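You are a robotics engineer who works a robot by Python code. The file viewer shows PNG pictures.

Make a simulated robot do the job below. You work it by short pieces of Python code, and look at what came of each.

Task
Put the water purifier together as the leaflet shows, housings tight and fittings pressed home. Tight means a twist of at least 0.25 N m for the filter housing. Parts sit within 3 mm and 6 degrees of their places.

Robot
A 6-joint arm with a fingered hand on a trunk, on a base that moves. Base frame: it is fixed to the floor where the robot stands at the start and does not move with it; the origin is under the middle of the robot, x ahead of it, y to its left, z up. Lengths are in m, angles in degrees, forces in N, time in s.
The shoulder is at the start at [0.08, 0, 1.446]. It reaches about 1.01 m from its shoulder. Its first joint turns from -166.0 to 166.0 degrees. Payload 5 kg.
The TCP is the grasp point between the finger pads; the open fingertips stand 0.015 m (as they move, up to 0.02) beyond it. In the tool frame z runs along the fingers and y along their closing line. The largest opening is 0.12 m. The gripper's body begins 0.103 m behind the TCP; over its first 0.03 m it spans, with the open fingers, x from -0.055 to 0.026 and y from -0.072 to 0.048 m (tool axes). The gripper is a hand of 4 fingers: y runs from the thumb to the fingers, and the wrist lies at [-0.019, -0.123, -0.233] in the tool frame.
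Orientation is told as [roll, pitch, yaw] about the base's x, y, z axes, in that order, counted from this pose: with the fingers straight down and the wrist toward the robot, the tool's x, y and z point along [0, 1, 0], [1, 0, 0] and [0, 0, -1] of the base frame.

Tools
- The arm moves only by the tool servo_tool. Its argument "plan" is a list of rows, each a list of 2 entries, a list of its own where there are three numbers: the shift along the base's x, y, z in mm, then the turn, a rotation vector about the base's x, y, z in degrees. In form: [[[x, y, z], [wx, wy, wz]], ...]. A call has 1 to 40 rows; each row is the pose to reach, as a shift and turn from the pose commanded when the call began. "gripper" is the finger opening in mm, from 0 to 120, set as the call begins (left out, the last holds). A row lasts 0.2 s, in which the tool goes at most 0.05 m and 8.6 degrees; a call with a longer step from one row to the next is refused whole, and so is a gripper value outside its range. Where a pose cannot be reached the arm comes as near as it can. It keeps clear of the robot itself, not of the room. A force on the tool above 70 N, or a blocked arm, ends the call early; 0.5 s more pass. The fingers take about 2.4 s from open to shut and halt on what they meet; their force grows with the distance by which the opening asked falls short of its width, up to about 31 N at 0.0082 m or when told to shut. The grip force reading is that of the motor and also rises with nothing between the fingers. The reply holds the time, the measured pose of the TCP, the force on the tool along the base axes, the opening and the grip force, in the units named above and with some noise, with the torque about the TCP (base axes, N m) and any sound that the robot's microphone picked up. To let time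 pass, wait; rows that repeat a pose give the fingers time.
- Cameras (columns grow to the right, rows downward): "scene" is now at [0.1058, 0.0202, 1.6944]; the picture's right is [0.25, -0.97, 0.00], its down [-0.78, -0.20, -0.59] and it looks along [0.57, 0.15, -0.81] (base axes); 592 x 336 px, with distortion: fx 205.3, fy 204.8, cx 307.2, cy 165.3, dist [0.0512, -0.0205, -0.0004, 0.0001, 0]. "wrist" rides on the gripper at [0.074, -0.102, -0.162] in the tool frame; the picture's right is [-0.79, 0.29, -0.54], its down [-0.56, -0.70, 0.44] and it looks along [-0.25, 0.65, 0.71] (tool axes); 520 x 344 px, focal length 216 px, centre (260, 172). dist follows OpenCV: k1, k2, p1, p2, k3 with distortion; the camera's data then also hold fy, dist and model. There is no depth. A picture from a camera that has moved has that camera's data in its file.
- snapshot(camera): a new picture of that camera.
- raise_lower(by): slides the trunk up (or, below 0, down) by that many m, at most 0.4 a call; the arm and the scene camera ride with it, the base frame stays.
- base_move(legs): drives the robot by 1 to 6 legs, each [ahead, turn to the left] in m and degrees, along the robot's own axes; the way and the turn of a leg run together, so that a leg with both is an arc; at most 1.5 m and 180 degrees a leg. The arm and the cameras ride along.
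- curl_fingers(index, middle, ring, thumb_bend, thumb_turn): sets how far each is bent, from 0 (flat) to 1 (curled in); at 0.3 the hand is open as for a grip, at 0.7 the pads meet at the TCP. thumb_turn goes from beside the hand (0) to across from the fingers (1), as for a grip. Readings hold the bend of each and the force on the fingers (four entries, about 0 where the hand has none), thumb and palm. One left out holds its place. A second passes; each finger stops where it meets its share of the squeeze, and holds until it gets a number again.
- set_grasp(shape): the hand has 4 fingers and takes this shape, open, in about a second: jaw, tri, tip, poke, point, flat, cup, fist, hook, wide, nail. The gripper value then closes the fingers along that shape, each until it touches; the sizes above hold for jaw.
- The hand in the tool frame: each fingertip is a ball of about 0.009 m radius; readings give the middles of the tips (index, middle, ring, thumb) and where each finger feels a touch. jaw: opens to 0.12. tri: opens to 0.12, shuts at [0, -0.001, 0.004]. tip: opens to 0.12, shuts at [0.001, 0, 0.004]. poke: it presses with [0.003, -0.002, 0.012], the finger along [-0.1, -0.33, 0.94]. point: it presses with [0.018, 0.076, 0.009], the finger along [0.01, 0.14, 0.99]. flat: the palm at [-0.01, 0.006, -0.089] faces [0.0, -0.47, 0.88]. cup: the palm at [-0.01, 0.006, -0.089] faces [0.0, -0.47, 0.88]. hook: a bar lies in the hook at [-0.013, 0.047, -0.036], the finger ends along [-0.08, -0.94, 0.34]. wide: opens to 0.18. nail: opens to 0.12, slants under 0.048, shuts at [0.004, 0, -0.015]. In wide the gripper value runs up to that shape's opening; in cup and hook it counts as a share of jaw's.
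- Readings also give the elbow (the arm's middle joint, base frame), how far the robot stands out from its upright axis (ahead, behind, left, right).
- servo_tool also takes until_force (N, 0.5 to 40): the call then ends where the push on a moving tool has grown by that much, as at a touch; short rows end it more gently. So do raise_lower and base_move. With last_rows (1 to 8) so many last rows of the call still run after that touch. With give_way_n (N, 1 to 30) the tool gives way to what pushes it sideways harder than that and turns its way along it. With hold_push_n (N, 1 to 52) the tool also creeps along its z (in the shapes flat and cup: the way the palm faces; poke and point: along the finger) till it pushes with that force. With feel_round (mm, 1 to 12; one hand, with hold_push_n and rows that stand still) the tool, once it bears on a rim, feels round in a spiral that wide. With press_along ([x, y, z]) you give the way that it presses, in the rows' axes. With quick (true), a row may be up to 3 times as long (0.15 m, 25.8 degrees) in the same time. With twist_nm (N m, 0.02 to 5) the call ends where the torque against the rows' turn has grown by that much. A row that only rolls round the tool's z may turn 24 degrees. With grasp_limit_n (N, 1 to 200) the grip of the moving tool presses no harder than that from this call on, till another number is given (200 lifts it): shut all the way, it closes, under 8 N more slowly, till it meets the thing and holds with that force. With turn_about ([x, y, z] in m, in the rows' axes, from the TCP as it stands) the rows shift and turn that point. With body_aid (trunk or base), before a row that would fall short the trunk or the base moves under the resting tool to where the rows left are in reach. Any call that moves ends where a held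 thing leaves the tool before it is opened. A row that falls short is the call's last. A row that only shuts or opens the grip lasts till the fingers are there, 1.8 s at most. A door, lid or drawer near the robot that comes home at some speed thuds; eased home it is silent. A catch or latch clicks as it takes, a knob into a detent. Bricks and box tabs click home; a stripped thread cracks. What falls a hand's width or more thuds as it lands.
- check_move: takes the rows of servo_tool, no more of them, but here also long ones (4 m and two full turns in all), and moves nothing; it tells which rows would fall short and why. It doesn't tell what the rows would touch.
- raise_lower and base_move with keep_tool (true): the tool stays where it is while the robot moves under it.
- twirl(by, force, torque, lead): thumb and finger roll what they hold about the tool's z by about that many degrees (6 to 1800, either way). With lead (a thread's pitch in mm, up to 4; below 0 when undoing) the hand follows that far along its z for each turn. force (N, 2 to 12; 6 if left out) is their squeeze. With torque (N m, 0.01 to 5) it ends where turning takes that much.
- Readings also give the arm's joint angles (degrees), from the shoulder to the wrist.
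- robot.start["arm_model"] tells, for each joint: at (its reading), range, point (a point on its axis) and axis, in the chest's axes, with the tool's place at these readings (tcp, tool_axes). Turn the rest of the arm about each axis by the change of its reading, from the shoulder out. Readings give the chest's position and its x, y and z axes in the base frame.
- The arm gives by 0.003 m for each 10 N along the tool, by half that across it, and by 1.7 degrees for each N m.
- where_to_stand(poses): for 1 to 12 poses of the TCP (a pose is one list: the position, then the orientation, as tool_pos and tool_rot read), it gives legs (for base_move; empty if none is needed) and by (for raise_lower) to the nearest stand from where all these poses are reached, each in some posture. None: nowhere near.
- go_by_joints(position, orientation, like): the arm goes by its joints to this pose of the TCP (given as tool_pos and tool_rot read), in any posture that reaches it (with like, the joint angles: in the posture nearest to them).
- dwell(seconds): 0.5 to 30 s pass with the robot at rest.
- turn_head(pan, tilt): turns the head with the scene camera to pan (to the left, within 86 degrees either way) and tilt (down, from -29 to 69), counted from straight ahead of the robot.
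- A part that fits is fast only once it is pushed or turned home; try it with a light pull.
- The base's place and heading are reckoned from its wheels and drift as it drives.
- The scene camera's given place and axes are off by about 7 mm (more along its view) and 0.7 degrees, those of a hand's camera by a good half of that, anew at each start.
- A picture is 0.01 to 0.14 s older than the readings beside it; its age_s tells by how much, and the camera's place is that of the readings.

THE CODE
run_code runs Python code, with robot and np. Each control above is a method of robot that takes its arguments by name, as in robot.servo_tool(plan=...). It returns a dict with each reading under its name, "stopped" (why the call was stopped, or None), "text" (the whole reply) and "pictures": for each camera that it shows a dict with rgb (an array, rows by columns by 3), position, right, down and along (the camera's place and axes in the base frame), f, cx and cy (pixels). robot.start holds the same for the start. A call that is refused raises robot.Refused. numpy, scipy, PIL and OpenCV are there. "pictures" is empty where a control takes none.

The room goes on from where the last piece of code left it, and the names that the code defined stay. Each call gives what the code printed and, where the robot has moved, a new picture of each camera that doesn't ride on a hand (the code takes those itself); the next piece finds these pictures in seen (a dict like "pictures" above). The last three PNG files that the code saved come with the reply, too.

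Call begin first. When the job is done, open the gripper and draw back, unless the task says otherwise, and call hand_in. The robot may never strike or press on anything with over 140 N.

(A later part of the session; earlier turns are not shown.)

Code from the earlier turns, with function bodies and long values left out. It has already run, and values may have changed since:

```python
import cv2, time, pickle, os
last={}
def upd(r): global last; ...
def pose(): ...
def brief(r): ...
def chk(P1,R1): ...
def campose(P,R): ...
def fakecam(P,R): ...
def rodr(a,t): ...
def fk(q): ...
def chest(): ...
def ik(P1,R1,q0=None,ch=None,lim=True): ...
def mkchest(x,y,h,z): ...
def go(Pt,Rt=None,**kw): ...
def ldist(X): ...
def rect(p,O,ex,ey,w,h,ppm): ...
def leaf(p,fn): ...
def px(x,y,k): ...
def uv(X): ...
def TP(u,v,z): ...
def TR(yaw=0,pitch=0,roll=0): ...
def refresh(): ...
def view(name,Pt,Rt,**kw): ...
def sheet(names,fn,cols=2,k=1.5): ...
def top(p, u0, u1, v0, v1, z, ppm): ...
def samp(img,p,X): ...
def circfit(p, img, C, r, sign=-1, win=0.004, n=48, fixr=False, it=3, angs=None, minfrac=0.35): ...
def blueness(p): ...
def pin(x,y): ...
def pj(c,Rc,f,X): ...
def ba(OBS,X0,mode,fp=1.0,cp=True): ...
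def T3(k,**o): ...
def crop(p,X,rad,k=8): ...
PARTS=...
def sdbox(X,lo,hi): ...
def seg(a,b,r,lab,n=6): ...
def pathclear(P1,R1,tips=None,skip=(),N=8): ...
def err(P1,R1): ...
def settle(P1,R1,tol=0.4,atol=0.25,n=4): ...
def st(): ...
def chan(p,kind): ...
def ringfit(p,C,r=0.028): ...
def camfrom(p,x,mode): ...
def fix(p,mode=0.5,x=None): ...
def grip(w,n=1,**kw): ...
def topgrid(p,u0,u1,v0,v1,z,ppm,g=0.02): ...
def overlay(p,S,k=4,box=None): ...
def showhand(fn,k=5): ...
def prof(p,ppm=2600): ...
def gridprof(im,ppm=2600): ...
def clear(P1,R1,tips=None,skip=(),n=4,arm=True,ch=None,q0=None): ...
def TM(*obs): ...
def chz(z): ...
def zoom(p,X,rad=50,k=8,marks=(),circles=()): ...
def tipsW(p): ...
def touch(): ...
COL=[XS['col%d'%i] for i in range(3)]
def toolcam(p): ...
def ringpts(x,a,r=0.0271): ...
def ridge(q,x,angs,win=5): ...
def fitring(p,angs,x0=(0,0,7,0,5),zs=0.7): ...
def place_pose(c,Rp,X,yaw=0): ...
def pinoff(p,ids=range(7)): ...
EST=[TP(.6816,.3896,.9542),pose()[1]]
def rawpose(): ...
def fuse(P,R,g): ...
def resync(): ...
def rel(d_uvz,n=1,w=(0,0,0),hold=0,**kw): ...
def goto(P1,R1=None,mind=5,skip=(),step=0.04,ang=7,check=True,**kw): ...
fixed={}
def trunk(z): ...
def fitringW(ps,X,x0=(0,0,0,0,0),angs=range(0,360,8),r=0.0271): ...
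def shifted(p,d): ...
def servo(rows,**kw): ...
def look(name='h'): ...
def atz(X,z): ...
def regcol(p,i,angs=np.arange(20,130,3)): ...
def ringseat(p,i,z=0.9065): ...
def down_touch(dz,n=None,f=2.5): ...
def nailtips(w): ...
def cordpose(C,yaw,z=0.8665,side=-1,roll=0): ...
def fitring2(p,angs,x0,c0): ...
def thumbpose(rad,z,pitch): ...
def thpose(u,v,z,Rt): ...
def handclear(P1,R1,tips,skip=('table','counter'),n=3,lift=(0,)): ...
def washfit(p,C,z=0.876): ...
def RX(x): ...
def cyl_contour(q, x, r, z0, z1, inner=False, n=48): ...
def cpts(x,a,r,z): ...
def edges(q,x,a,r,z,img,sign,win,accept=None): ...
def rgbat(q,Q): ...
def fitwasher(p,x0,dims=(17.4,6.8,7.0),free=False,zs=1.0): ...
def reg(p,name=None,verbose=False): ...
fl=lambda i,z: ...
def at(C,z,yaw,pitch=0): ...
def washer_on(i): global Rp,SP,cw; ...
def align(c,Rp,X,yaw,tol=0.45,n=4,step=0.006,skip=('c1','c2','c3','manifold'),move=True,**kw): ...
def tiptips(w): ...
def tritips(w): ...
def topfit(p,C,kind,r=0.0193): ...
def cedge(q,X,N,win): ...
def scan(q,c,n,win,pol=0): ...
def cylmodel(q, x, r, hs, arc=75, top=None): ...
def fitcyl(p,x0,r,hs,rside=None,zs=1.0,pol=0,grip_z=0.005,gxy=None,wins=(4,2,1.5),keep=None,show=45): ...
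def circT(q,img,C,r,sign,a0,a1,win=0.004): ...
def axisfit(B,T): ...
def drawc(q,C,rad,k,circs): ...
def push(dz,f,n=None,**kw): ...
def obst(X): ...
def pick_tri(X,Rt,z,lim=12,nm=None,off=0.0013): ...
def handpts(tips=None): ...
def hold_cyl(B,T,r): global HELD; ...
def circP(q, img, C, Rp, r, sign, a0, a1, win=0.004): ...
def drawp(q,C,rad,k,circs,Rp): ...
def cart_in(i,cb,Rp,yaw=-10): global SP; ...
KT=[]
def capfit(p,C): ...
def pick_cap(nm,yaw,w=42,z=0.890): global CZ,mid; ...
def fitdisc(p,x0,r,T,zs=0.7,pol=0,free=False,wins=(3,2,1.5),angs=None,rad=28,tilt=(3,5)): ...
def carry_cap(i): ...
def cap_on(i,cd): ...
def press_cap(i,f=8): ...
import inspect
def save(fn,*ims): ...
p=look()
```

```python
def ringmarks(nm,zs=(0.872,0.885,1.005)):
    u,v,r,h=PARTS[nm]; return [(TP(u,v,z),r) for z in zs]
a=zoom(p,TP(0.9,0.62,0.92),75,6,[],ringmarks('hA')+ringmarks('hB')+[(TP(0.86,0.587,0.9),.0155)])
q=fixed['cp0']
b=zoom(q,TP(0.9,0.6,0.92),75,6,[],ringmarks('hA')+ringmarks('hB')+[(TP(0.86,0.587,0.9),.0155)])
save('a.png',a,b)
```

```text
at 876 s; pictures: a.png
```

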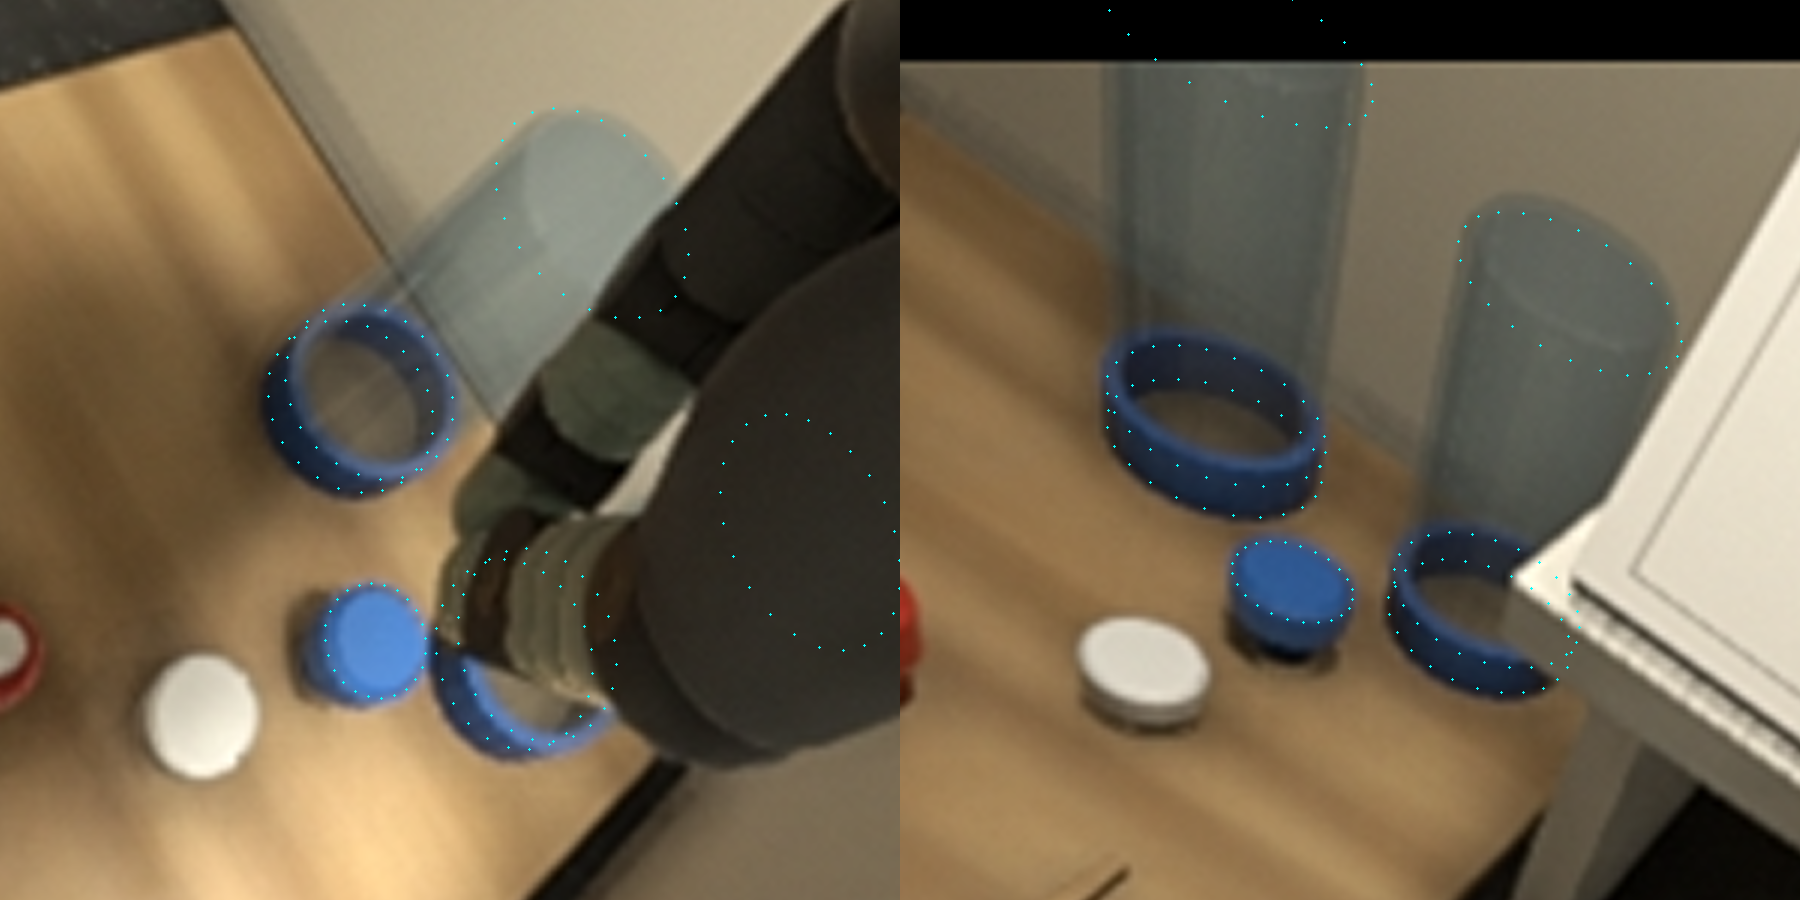

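```python
pick_cap('capC',30,w=40)
```

```text
[813.3873 595.8824 887.    ] (np.float64(0.22225429242508574), np.float64(1.0))
[813.5182 595.8873 887.    ] (np.float64(0.3007302586053341), np.float64(0.75))
t 883.4 uvz [815.5 596.  891.5] r/p/yaw [ 0.  -0.1 30.1] F [ 0.   0.2 -0.1] T [-0.04  0.01  0.02] w 0.0392 g 0.0 ff [0.0, 0.0, 0.0, 0.1, 0.0, 0.0] 
[]
t 885.0 uvz [815.5 596.  891.5] r/p/yaw [ 0.  -0.1 30.1] F [-0.1  0.5 -0.1] T [0.02 0.02 0.04] w 0.0244 g 7.0 ff [6.7, 0.1, 0.0, 0.0, 6.7, 0.1] 
[[0.001, 0.0225, 0.0051], [-0.0105, -0.004, -0.0655], [-0.0327, -0.008, -0.0735], [-0.0005, -0.0215, 0.0042]] ['touch: [[0.0007, 0.0157, 0.0049], -, -, [-0.0011, -0.014, 0.004]]']
t 886.9 uvz [815.  596.5 915.8] r/p/yaw [ 0.  -0.1 30.1] F [ 0.   0.2 -0.3] T [0.01 0.06 0.04] w 0.0244 g 6.4 ff [6.7, 0.0, 0.0, 0.1, 6.7, 0.0]
at 887 s; pictures: scene, a.png
```

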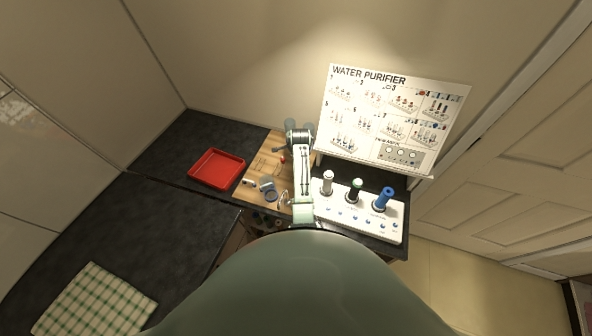

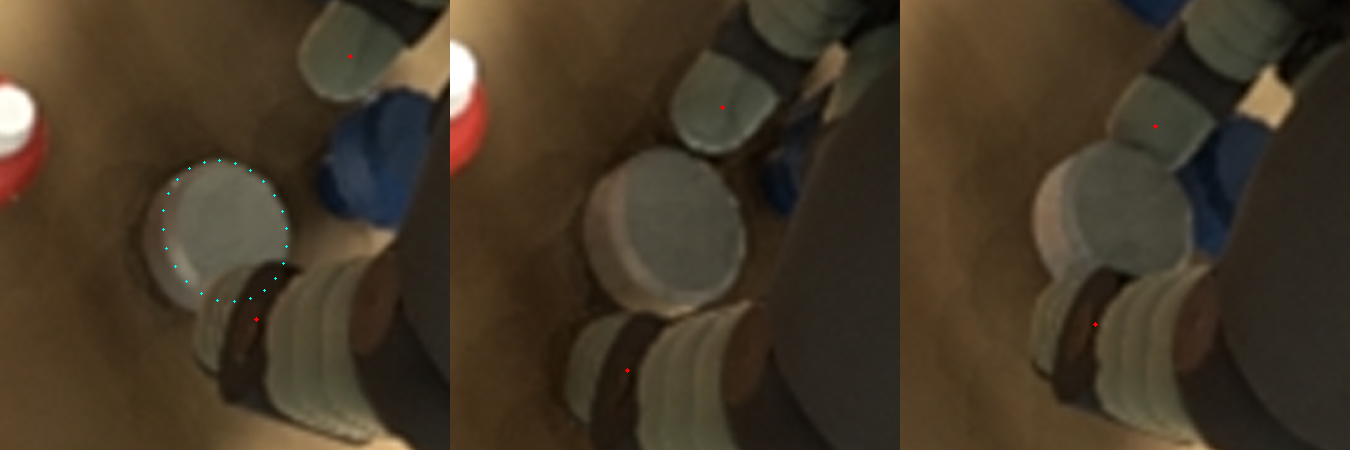

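```python
PARTS.pop('capC')
rel((-6,0,20),2,hold=1); refresh()
goto(TP(0.79,0.60,1.0),step=0.03,mind=3)
goto(TP(0.75,0.60,1.07),TR(15),step=0.03)
goto(TP(0.70,0.58,1.095),TR(-10),step=0.035); trunk(1.53)
goto(TP(0.675,uv(KT[2])[1]+0.05,1.095),TR(-10),step=0.035)
p=look(); print(CZ, last['fingertips'])
x,im=fitdisc(p,[0,0,CZ*1000+3.3,0,0],15,7.5,free=True,pol=-1)
save('a.png',im,p['rgb'])
```

```text
0.004301365681384728 [[0.001, 0.0225, 0.0051], [-0.0114, -0.0017, -0.0686], [-0.0332, -0.0043, -0.0777], [0.0004, -0.0217, 0.0038]]
disc [ 1.41  0.03  7.56 -0.91 -0.99 15.37  8.  ] sd [0.34 0.47 0.7  2.08 2.56 0.27 1.26] 36 0.08
at 899 s; pictures: scene, a.png
```

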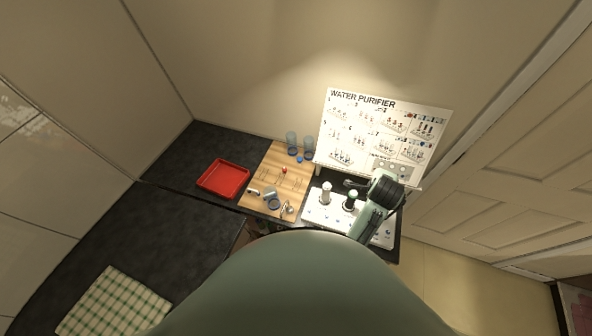

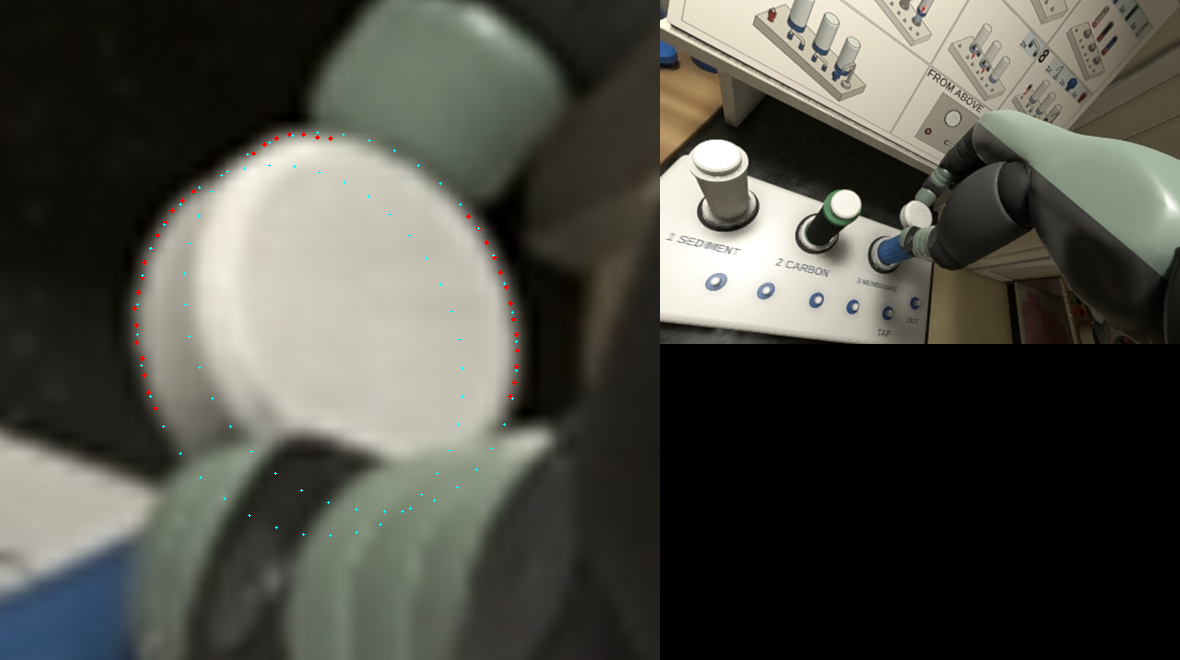

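```python
cd=x[:3]/1000
cap_on(2,cd)
```

```text
off [2.58 0.86 1.84]
 off [-0.65 -0.08  1.64]
hole [-0.1541  0.5471  0.    ] [0.0064 0.1972 0.9375]
 off [-0.19  1.32 -0.34]
 off [-0.82 -0.56 -0.75]
 off [-0.87 -0.35 -1.28]
 off [-0.7  -0.34 -1.46]
t 907.0 uvz [ 683.6  168.8 1052.7] r/p/yaw [ -0.3   0.  -10.1] F [-0.1  0.1  0. ] T [0.02 0.02 0.  ] w 0.0243 g 7.4 ff [6.4, 0.1, 0.1, 0.0, 6.4, 0.1] 
t 909.7 uvz [ 683.5  168.6 1044.3] r/p/yaw [ -0.3   0.  -10.1] F [-0.5 -0.3  0.8] T [ 0.02  0.04 -0.01] w 0.0244 g 7.2 ff [6.6, 0.1, 0.0, 0.0, 6.4, 0.0] 
['touch: [[0.0007, 0.0153, 0.0048], -, -, [0.0003, -0.0143, 0.004]]']
stem end vs top [-0.5758  0.895  -5.2389]
at 910 s; pictures: scene, a.png
```

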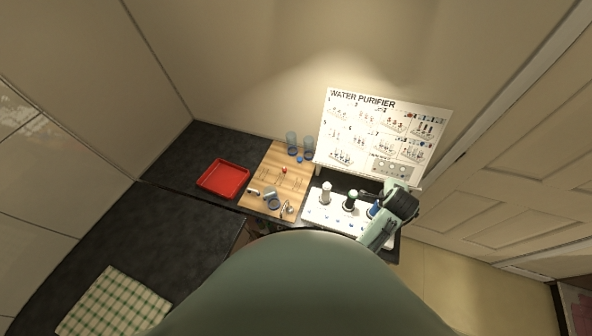

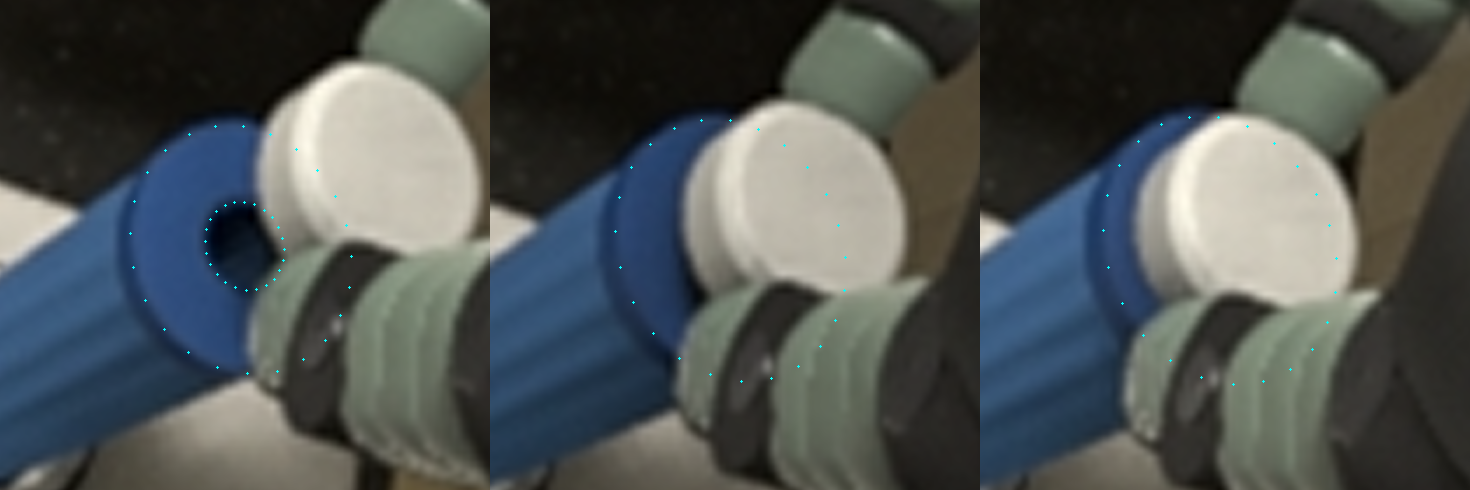

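```python
i=2
grip(40); refresh(); rel((0,0,28),3,hold=1); refresh(); p=reg(look()); a=zoom(p,KT[i],30,8,[],[(KT[i],.019),(KT[i]+[0,0,.0115],.0135)])
def firm_cap(i,f=15):
    grip(2); refresh(); T_=np.array(last['fingertips']); m=(T_[0]+T_[3])/2*[1,1,0]; Rt=TR(-10)
    goto(atz(KT[i],1.068)-Rt@m,Rt,step=0.02,skip=['k%d'%(i+1)]); p=reg(look())
    push(20,2,n=14); z0=EST[0][2]
    r=servo([[[0,0,0],[0,0,0]]]*8,hold_push_n=f); print(r['text'][:600]); refresh(); st()
    rel((0,0,28),3,hold=1); refresh()
firm_cap(2)
p=reg(look())
save('a.png',a,zoom(p,KT[i],30,8,[],[(KT[i],.019),(KT[i]+[0,0,.0115],.0135)]))
```

```text
t 919.9 uvz [ 685.2  168.2 1060.9] r/p/yaw [ -0.3   0.1 -10.1] F [-0.  -0.3  0.6] T [0.02 0.03 0.03] w 0.0 g 7.3 ff [0.1, 0.1, 0.0, 0.0, 0.0, 0.1] 
["stopped in row 8: the force on the tool changed by as much as was asked; the commanded pose now lies on the row's line, as far along as the tool got"]
clock: 921.8
tool_pos: [0.6977, -0.1082, 1.0606]
tool_rot: [0.2, 0.0, -32.8]
ft_force: [0.3, 0.4, 14.8]
mean force: [-0.19, 0.18, 13.06]
torque: [0.09, 0.14, 0.02]
width: 0.0
grip_force: 7.1
shape: tip
bend: [0.67, 0.93, 0.95, 0.7, 1.0]
finger forces: [0.1, 0.1, 0.0, 0.0, 19.6, 0.0]
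fingertips: [[0.0027, 0.0044, 0.0052], [-0.0116, -0.0043, -0.0573], [-0.0322, -0.0073, -0.0661], [-0.0016, -0.0085, 0.0045]]
touch: [-, -, -, [0.0018, -0.0102, 0.0132]]
joint angles: [44.4, 2.2, 0.0, 123.9, 8.9, -90.2, -11.6]
elbow: [0.3832, 0.1614, 1.124]
joints allow a turn about the tool's z of: [80.0, -70.0]
tr
t 922.4 uvz [ 685.7  168.2 1060.7] r/p/yaw [  0.2   0.  -10.2] F [ 0.1  0.5 14.2] T [0.06 0.19 0.01] w 0.0 g 7.1 ff [0.0, 0.0, 0.1, 0.0, 19.4, 0.1]
at 924 s; pictures: scene, a.png
```

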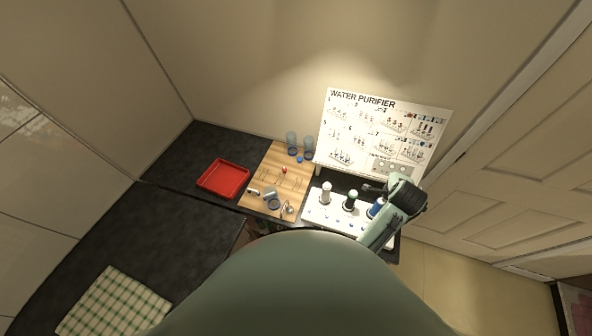

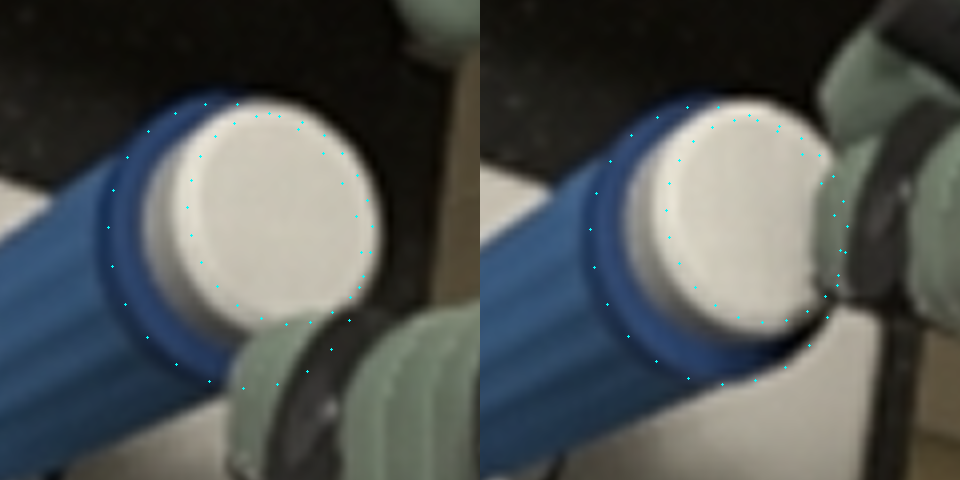

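```python
PARTS['k3']=(0.6853,0.1697,0.0195,1.044)
for i in (1,0):
    goto(atz(KT[i],1.088),TR(-10),step=0.03)
    grip(2); refresh(); Rt=TR(-10); m=np.array([0,-0.006,0])
    goto(atz(KT[i],1.068)-Rt@m,Rt,step=0.02,skip=['k%d'%(i+1)]); p=reg(look())
    push(20,2,n=14)
    r=servo([[[0,0,0],[0,0,0]]]*8,hold_push_n=15); print([l for l in r['text'].split('\n') if 'sound' in l or 'touch' in l]); refresh(); st()
    rel((0,0,28),3,hold=1); refresh()
goto(TP(0.68,0.28,1.11),TR(0,-10,-30),step=0.03)
goto(TP(0.685,0.23,1.085),TR(0,-25,-58),step=0.03)
p=look('sv2'); print(uv(p['position']))
save('a.png',zoom(p,KT[0],45,5),zoom(p,KT[1],45,5),zoom(p,KT[2],45,5))
save('b.png',cv2.resize(p['rgb'],None,fx=2.5,fy=2.5,interpolation=cv2.INTER_CUBIC))
```

```text
t 934.7 uvz [ 688.3  280.9 1060.3] r/p/yaw [-0.   0.2 -9.8] F [-0.  -0.3  0.5] T [ 0.03  0.   -0.01] w 0.0 g 7.0 ff [0.0, 0.0, 0.0, 0.1, 0.1, 0.1] 
["stopped in row 6: the force on the tool changed by as much as was asked; the commanded pose now lies on the row's line, as far along as the tool got"]
['touch: [-, -, -, [0.0019, -0.0084, 0.0118]]']
t 937.6 uvz [ 686.8  281.9 1060.5] r/p/yaw [ 0.2 -0.1 -9.8] F [-1.6  0.3 14.4] T [0.05 0.21 0.04] w 0.0 g 8.1 ff [0.1, 0.0, 0.1, 0.0, 19.5, 0.0] 
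t 948.2 uvz [ 686.5  389.2 1061.8] r/p/yaw [ -0.1   0.  -10.3] F [0.3 0.1 0.4] T [ 0.02  0.05 -0.02] w 0.0 g 7.2 ff [0.1, 0.0, 0.1, 0.0, 0.0, 0.0] 
["stopped in row 7: the force on the tool changed by as much as was asked; the commanded pose now lies on the row's line, as far along as the tool got"]
['touch: [-, -, -, [0.0016, -0.0121, 0.0144]]']
t 950.8 uvz [ 686.5  389.3 1061.4] r/p/yaw [  0.3   0.1 -10.3] F [-1.3  0.2 13.7] T [0.08 0.2  0.03] w 0.0 g 6.8 ff [0.1, 0.0, 0.0, 0.0, 18.1, 0.0] 
[0.5839 0.4034 1.0598]
at 958 s; pictures: scene, a.png, b.png
```

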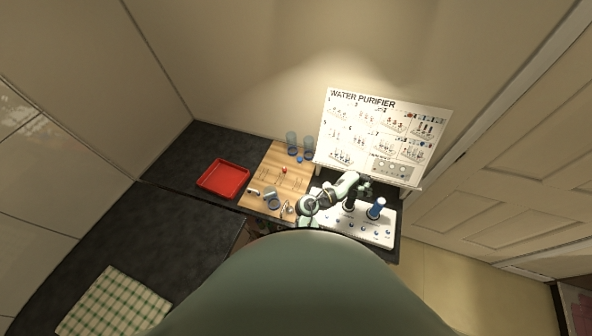

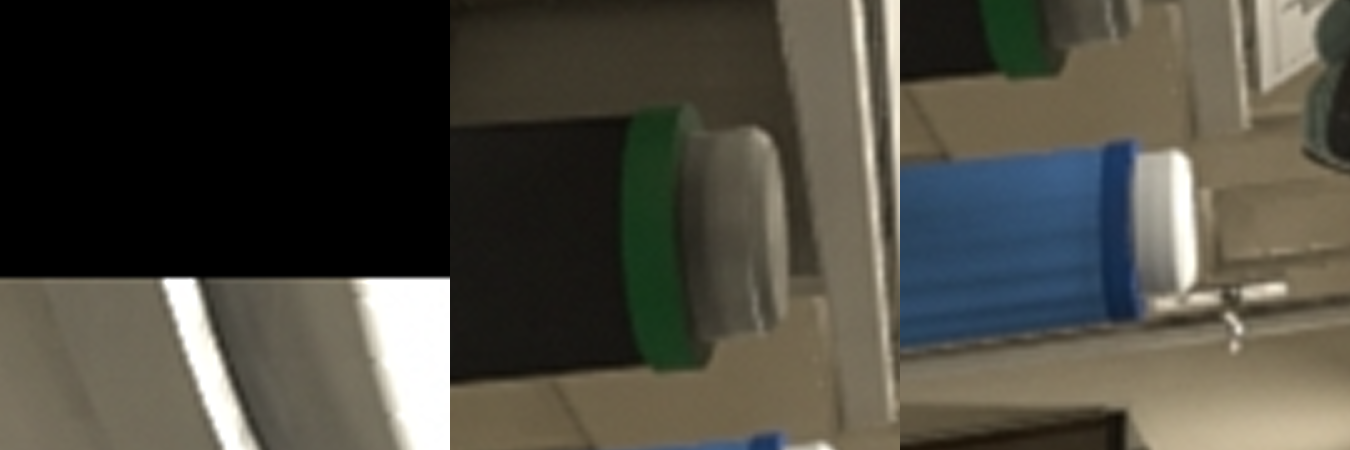

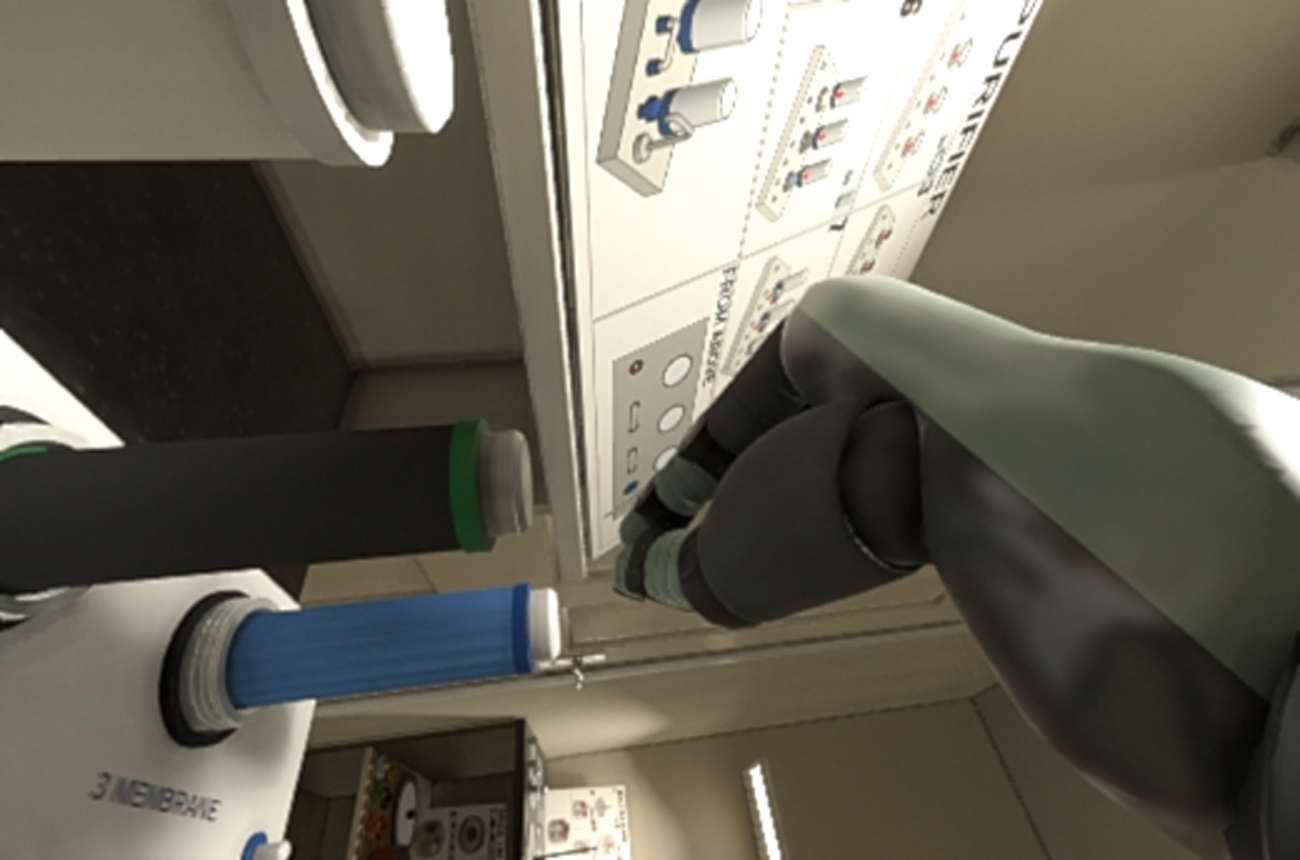

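```python
goto(TP(0.68,0.28,1.12),TR(0,-10,-30),step=0.03)
goto(TP(0.66,0.40,1.13),TR(0),step=0.03)
upd(robot.set_grasp('tri')); grip(80); refresh(); print(last['fingertips'])
goto(TP(0.64,0.56,1.11),TR(0),step=0.04)
p=look('hc1'); save('a.png',cv2.resize(p['rgb'],None,fx=2.5,fy=2.5,interpolation=cv2.INTER_CUBIC))
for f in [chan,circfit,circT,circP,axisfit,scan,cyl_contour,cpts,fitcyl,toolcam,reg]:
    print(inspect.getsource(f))
```

```text
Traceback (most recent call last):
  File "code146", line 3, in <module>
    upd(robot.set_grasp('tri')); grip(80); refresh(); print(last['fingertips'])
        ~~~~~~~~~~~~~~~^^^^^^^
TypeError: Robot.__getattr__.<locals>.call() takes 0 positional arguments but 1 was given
at 964 s; pictures: scene
```

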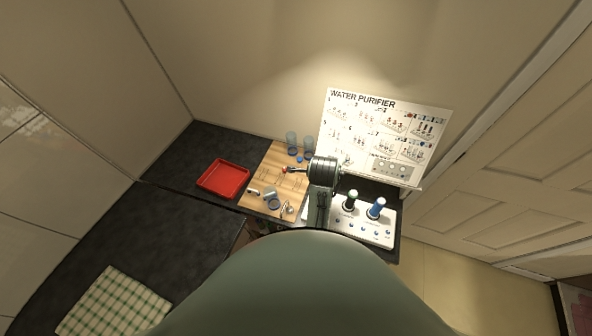

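```python
upd(robot.set_grasp(shape='tri')); grip(80); refresh(); print(last['fingertips'])
goto(TP(0.64,0.56,1.11),TR(0),step=0.04)
p=look('hc1'); save('a.png',cv2.resize(p['rgb'],None,fx=2.5,fy=2.5,interpolation=cv2.INTER_CUBIC))
```

```text
[[0.0114, 0.0485, 0.005], [-0.0104, 0.0484, 0.003], [-0.0332, -0.0072, -0.065], [-0.0002, -0.0502, 0.0037]]
at 971 s; pictures: scene, a.png
```

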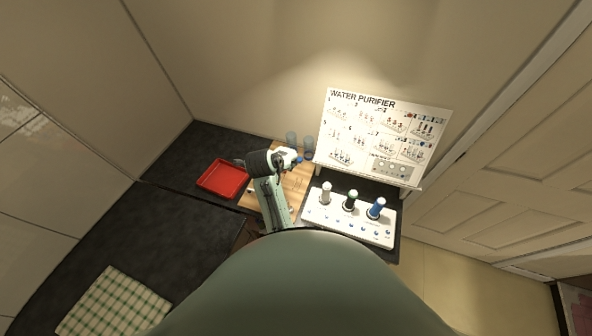

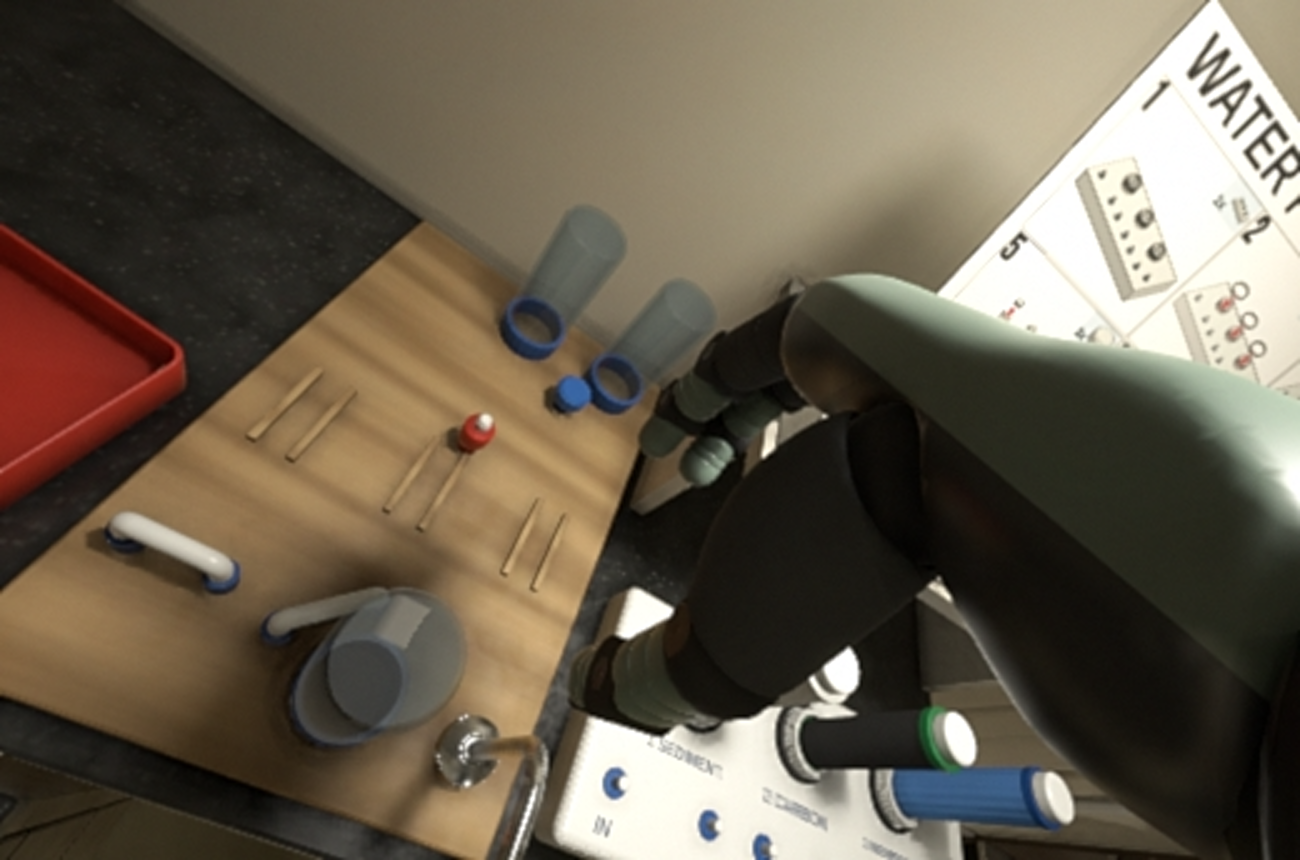

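```python
trunk(1.45)
goto(TP(0.60,0.60,1.08),TR(0),step=0.03); p1=look('hc2')
print(clear(TP(0.587,0.613,0.985),TR(0),tritips(80),skip=['hC'],n=4))
print(clear(TP(0.587,0.613,0.985),TR(-20),tritips(80),skip=['hC'],n=4))
print(clear(TP(0.587,0.613,0.985),TR(-40),tritips(80),skip=['hC'],n=4))
C=TP(0.587,0.613,0.94)
save('a.png',zoom(p1,C,90,6,[],ringmarks('hC',(0.872,0.888,1.008))),zoom(fixed['hc1'],C,90,4,[],ringmarks('hC',(0.872,0.888,1.008))))
```

```text
([(35, 'tapH', 'f2'), (36, 'tapV', 'f2'), (60, 'u2a', 'f0'), (61, 'u2m', 'f0')], array([-32.,   1.,   0., 122., -28., -97.,  41.]))
([(32, 'tapH', 'f2'), (33, 'tapV', 'f2'), (62, 'u2m', 'f0'), (65, 'tapE', 'f2')], array([ -36.,    6.,    0.,  117.,  -38., -108.,   59.]))
([(22, 'tapH', 'f2'), (24, 'tapV', 'f2'), (60, 'tapE', 'f2'), (68, 'u2b', 'f0')], array([ -37.,   11.,    0.,  109.,  -43., -118.,   75.]))
at 975 s; pictures: scene, a.png
```

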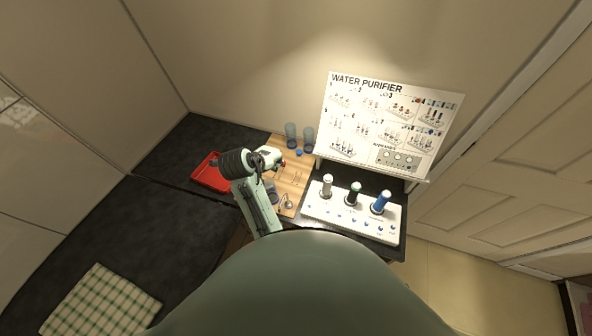

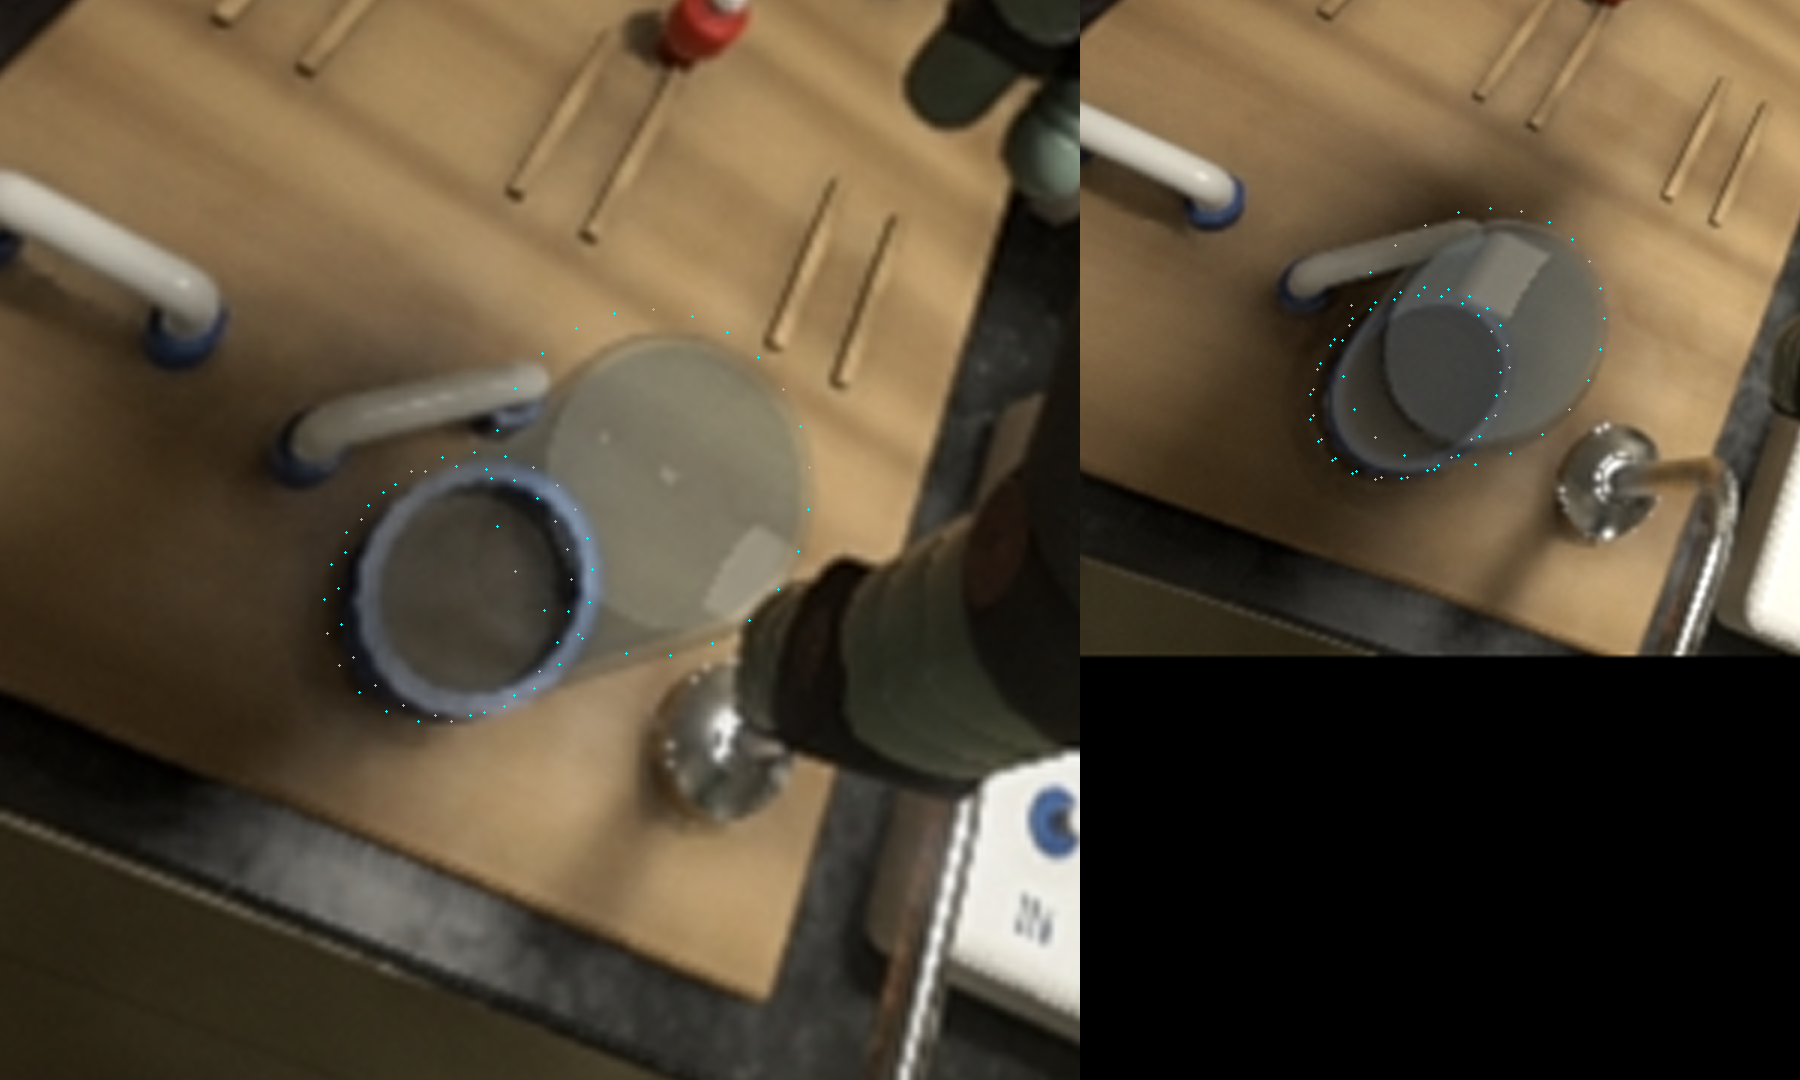

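```python
q=fixed['hc2']; img=chan(q,'blue')
for z in (0.886,0.888,0.890):
    o=circfit(q,img,TP(0.586,0.611,z),0.029,-1,win=0.004); print(z,uv(o[0])*1000,o[1:])
    o=circfit(q,img,TP(0.586,0.611,z),0.024,+1,win=0.003); print(z,uv(o[0])*1000,o[1:])
for z in (1.008,1.012,1.016):
    o=circfit(q,img,TP(0.586,0.611,z),0.028,-1,win=0.004,angs=np.arange(-130,40,4)); print(z,uv(o[0])*1000,o[1:])
goto(TP(0.62,0.66,1.07),TR(-35),step=0.03); p2=look('hc3')
C=TP(0.586,0.611,0.94)
cs=[(TP(0.586,0.611,0.871),.029),(TP(0.586,0.611,0.888),.029),(TP(0.586,0.611,1.012),.0275)]
save('a.png',zoom(p2,C,100,4,[],cs),zoom(q,C,100,4,[],cs))
```

```text
0.886 [587.4709 609.5244 886.    ] (np.float64(0.03077360575962941), np.float64(0.20135090368739694), np.float64(0.875))
0.886 [587.6869 609.4543 886.    ] (np.float64(0.0249528276932885), np.float64(0.18171733099795265), np.float64(1.0))
0.888 [586.96   609.8859 888.    ] (np.float64(0.030588882767866105), np.float64(0.22754003153277122), np.float64(0.875))
0.888 [587.1726 609.8494 888.    ] (np.float64(0.02482426828218174), np.float64(0.20212945989519712), np.float64(1.0))
0.89 [586.3607 610.3774 890.    ] (np.float64(0.030505380948922477), np.float64(0.2701177789188724), np.float64(0.9166666666666666))
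0.89 [586.6677 610.2148 890.    ] (np.float64(0.024679773241764003), np.float64(0.19499776117341655), np.float64(1.0))
1.008 [ 589.3258  608.521  1008.    ] (np.float64(0.025767042790739745), np.float64(0.5284250742078195), np.float64(1.0))
1.012 [ 587.9131  609.2143 1012.    ] (np.float64(0.02500985228888261), np.float64(0.5103614073737397), np.float64(1.0))
1.016 [ 586.2957  610.3935 1016.    ] (np.float64(0.02456221592479913), np.float64(0.5089437676379683), np.float64(1.0))
NOT MOVED would fall short: row 3, 4, 5, 6, 7 (row 3: joint 5 at its end (1 is at the shoulder); short by 0.004 m and 3.0 degrees; no clear posture reaches the last pose from here; it does with the base -0.1 m ahead and 0.0 to the left; it does with the tool turned by [8.0, -13.0, 0.0] degrees about the base axes; with body_aid the robot looks for a place from which the rows are in reach)
fingertips at the last pose, as now bent (base frame): [[0.861, 0.335, 1.064], [0.842, 0.323, 1.065], [0.793, 0.359, 1.134], [0.799, 0.412, 1.066]]
Traceback (most recent call last):
  File "code149", line 7, in <module>
    goto(TP(0.62,0.66,1.07),TR(-35),step=0.03); p2=look('hc3')
    ~~~~^^^^^^^^^^^^^^^^^^^^^^^^^^^^^^^^^^^^^^
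  File "code45", line 29, in goto
    if not t.startswith('every row'): print('NOT MOVED',t); raise RuntimeError('unreachable')
                                                            ^^^^^^^^^^^^^^^^^^^^^^^^^^^^^^^^^
RuntimeError: unreachable
at 975 s; pictures: scene
```

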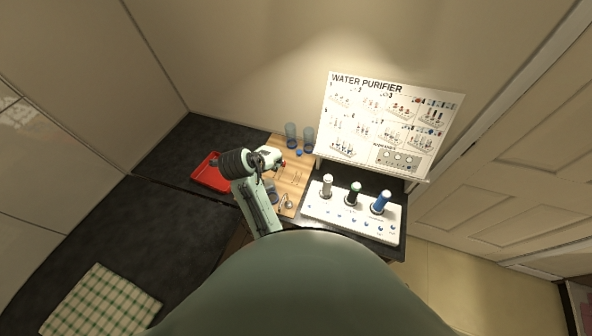

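```python
PARTS['hC']=(0.587,0.610,0.031,1.015)
for i in range(3):
  for zt in (1.02,):
    for yaw in (40,30,20,0,-20,-40,-60,-80,-90):
        print(i,zt,yaw,clear(atz(COL[i],zt),TR(yaw),tritips(70),skip=['k%d'%(i+1)],n=2,ch=chz(1.53)))
for i in range(3):
    for yaw in (20,10,0,-10):
        print(i,yaw,clear(atz(COL[i],1.175),TR(yaw),tritips(55),n=2,ch=chz(1.56)))
for yaw in (20,10,0):
    for z,ch in ((0.985,1.45),(0.985,1.5),(1.10,1.5),(1.10,1.56),(1.175,1.56)):
        print('hC',yaw,z,ch,clear(TP(0.587,0.61,z),TR(yaw),tritips(75),skip=['hC'],n=2,ch=chz(ch)))
```

```text
0 1.02 40 ([(12, 'leaflet', 'f2'), (56, 'k2', 'thumb')], array([ 23.,  -0.,   0., 119.,  24., -90., -37.]))
0 1.02 30 ([(14, 'leaflet', 'f2'), (51, 'k2', 'f2')], array([ 21.,  -2.,   0., 121.,  18., -86., -27.]))
0 1.02 20 ([(13, 'leaflet', 'f1'), (46, 'k2', 'f2')], array([ 17.,  -4.,   0., 123.,  11., -84., -16.]))
0 1.02 0 ([(14, 'leaflet', 'f0'), (42, 'k2', 'f2')], array([ 10.,  -5.,   0., 124.,  -6., -83.,   9.]))
0 1.02 -20 ([(13, 'leaflet', 'f0'), (34, 'k2', 'f2')], array([  2.,  -4.,   0., 123., -21., -88.,  32.]))
0 1.02 -40 ([(19, 'leaflet', 'f0'), (26, 'k2', 'f2')], array([ -3.,   0.,   0., 119., -33., -98.,  52.]))
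0 1.02 -60 ([(31, 'k2', 'f2'), (31, 'leaflet', 'f0')], array([  -6.,    5.,    0.,  113.,  -39., -109.,   69.]))
0 1.02 -80 ([(29, 'k2', 'f1'), (47, 'leaflet', 'f0')], array([  -6.,   11.,    0.,  105.,  -42., -120.,   85.]))
0 1.02 -90 ([(30, 'k2', 'f0'), (51, 'leaflet', 'cam')], array([  -6.,   14.,    0.,  101.,  -42., -125.,   94.]))
1 1.02 40 ([(9, 'leaflet', 'f2'), (48, 'k1', 'f0')], array([ 40.,   3.,   0., 115.,  32., -97., -50.]))
1 1.02 30 ([(11, 'leaflet', 'f2'), (51, 'k3', 'f2')], array([ 38.,   1.,   0., 118.,  27., -92., -41.]))
1 1.02 20 ([(10, 'leaflet', 'f1'), (46, 'k3', 'f2')], array([ 36.,  -2.,   0., 121.,  21., -88., -31.]))
1 1.02 0 ([(11, 'leaflet', 'f0'), (42, 'k3', 'f2')], array([ 30.,  -5.,   0., 124.,   6., -83.,  -9.]))
1 1.02 -20 ([(10, 'leaflet', 'f0'), (34, 'k3', 'f2')], array([ 22.,  -5.,   0., 125., -11., -84.,  15.]))
1 1.02 -40 ([(16, 'leaflet', 'f0'), (27, 'k3', 'f2')], array([ 15.,  -3.,   0., 122., -25., -91.,  38.]))
1 1.02 -60 ([(28, 'leaflet', 'f0'), (31, 'k3', 'f2')], array([  10.,    1.,    0.,  117.,  -35., -101.,   57.]))
1 1.02 -80 ([(29, 'k1', 'thumb'), (29, 'k3', 'f1')], array([   8.,    7.,    0.,  111.,  -41., -112.,   74.]))
1 1.02 -90 ([(28, 'k1', 'thumb'), (31, 'k3', 'f0')], array([   8.,   10.,    0.,  107.,  -42., -118.,   82.]))
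2 1.02 40 ([(6, 'leaflet', 'f2'), (48, 'k2', 'f0')], array([  54.,   10.,    0.,  106.,   36., -102.,  -62.]))
2 1.02 30 ([(8, 'leaflet', 'f2'), (57, 'k2', 'f0')], array([ 53.,   8.,   0., 110.,  33., -97., -53.]))
2 1.02 20 ([(7, 'leaflet', 'f1'), (65, 'k2', 'f0')], array([ 52.,   5.,   0., 113.,  28., -93., -44.]))
2 1.02 0 ([(8, 'leaflet', 'f0'), (82, 'k2', 'f0')], array([ 47.,   1.,   0., 118.,  16., -85., -24.]))
2 1.02 -20 ([(7, 'leaflet', 'f0'), (71, 'k2', 'thumb')], array([ 41.,  -2.,   0., 121.,   1., -82.,  -1.]))
2 1.02 -40 ([(13, 'leaflet', 'f0'), (54, 'k2', 'thumb')], array([ 34.,  -1.,   0., 120., -15., -85.,  23.]))
2 1.02 -60 ([(25, 'leaflet', 'f0'), (38, 'k2', 'thumb')], array([ 28.,   2.,   0., 117., -28., -93.,  44.]))
2 1.02 -80 ([(29, 'k2', 'thumb'), (41, 'leaflet', 'f0')], array([  24.,    6.,    0.,  111.,  -37., -104.,   62.]))
2 1.02 -90 ([(28, 'k2', 'thumb'), (46, 'leaflet', 'cam')], array([  23.,    9.,    0.,  108.,  -40., -109.,   71.]))
0 20 ([(85, 'leaflet', 'f1'), (118, 'k1', 'thumb')], array([  17.,    7.,    0.,  135.,   11., -107.,  -11.]))
0 10 ([(85, 'leaflet', 'f1'), (118, 'k1', 'thumb')], array([  14.,    6.,    0.,  137.,    3., -106.,   -3.]))
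0 0 ([(87, 'leaflet', 'f1'), (118, 'k1', 'thumb')], array([  10.,    6.,    0.,  137.,   -6., -106.,    6.]))
0 -10 ([(86, 'leaflet', 'f0'), (118, 'k1', 'thumb')], array([   6.,    6.,    0.,  137.,  -15., -108.,   15.]))
1 20 ([(83, 'leaflet', 'f1'), (118, 'k2', 'thumb')], array([  36.,    9.,    0.,  133.,   22., -109.,  -23.]))
1 10 ([(83, 'leaflet', 'f1'), (118, 'k2', 'thumb')], array([  33.,    8.,    0.,  135.,   15., -107.,  -15.]))
1 0 ([(84, 'leaflet', 'f1'), (118, 'k2', 'thumb')], array([  30.,    7.,    0.,  136.,    6., -106.,   -6.]))
1 -10 ([(83, 'leaflet', 'f0'), (118, 'k2', 'thumb')], array([  26.,    6.,    0.,  137.,   -2., -106.,    2.]))
2 20 ([(80, 'leaflet', 'f1'), (118, 'k3', 'thumb')], array([  52.,   15.,    0.,  124.,   31., -111.,  -34.]))
2 10 ([(80, 'leaflet', 'f1'), (118, 'k3', 'thumb')], array([  50.,   13.,    0.,  128.,   24., -109.,  -26.]))
2 0 ([(82, 'leaflet', 'f1'), (118, 'k3', 'thumb')], array([  47.,   11.,    0.,  130.,   17., -107.,  -18.]))
2 -10 ([(81, 'leaflet', 'f0'), (118, 'k3', 'thumb')], array([  44.,   10.,    0.,  132.,    9., -105.,   -9.]))
hC 20 0.985 1.45 ([(39, 'tapH', 'f2'), (39, 'tapV', 'f2')], array([-25.,  -0.,   0., 128., -15., -93.,  19.]))
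hC 20 0.985 1.5 ([(39, 'tapH', 'f2'), (39, 'tapV', 'f2')], array([-25.,  -4.,   0., 122., -15., -84.,  22.]))
hC 20 1.1 1.5 ([(100, 'tapH', 'thumb'), (104, 'tapE', 'thumb')], array([ -25.,    6.,    0.,  134.,  -15., -105.,   16.]))
hC 20 1.1 1.56 ([(100, 'tapH', 'thumb'), (104, 'tapE', 'thumb')], array([-25.,  -0.,   0., 128., -15., -94.,  19.]))
hC 20 1.175 1.56 ([(167, 'tapH', 'thumb'), (169, 'tapE', 'thumb')], array([ -25.,    8.,    0.,  135.,  -15., -108.,   15.]))
hC 10 0.985 1.45 ([(35, 'tapH', 'f2'), (35, 'tapV', 'f2')], array([-29.,   1.,   0., 126., -22., -96.,  30.]))
hC 10 0.985 1.5 ([(35, 'tapH', 'f2'), (35, 'tapV', 'f2')], array([-29.,  -3.,   0., 121., -22., -88.,  33.]))
hC 10 1.1 1.5 ([(105, 'tapH', 'thumb'), (108, 'tapE', 'thumb')], array([ -29.,    7.,    0.,  132.,  -23., -107.,   25.]))
hC 10 1.1 1.56 ([(105, 'tapH', 'thumb'), (108, 'tapE', 'thumb')], array([-29.,   1.,   0., 127., -22., -97.,  29.]))
hC 10 1.175 1.56 ([(166, 'leaflet', 'f1'), (170, 'tapH', 'thumb')], array([ -29.,    9.,    0.,  134.,  -23., -110.,   24.]))
hC 0 0.985 1.45 ([(32, 'tapH', 'f2'), (33, 'tapV', 'f2')], array([ -32.,    2.,    0.,  125.,  -28., -100.,   39.]))
hC 0 0.985 1.5 ([(32, 'tapH', 'f2'), (33, 'tapV', 'f2')], array([-32.,  -1.,   0., 119., -28., -92.,  43.]))
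hC 0 1.1 1.5 ([(110, 'tapH', 'thumb'), (113, 'tapE', 'thumb')], array([ -32.,    8.,    0.,  130.,  -30., -111.,   33.]))
hC 0 1.1 1.56 ([(110, 'tapH', 'thumb'), (113, 'tapE', 'thumb')], array([ -32.,    3.,    0.,  125.,  -29., -101.,   39.]))
hC 0 1.175 1.56 ([(162, 'leaflet', 'f1'), (173, 'tapH', 'thumb')], array([ -32.,   10.,    0.,  132.,  -31., -113.,   32.]))
at 975 s; pictures: none, as the robot has not moved
```

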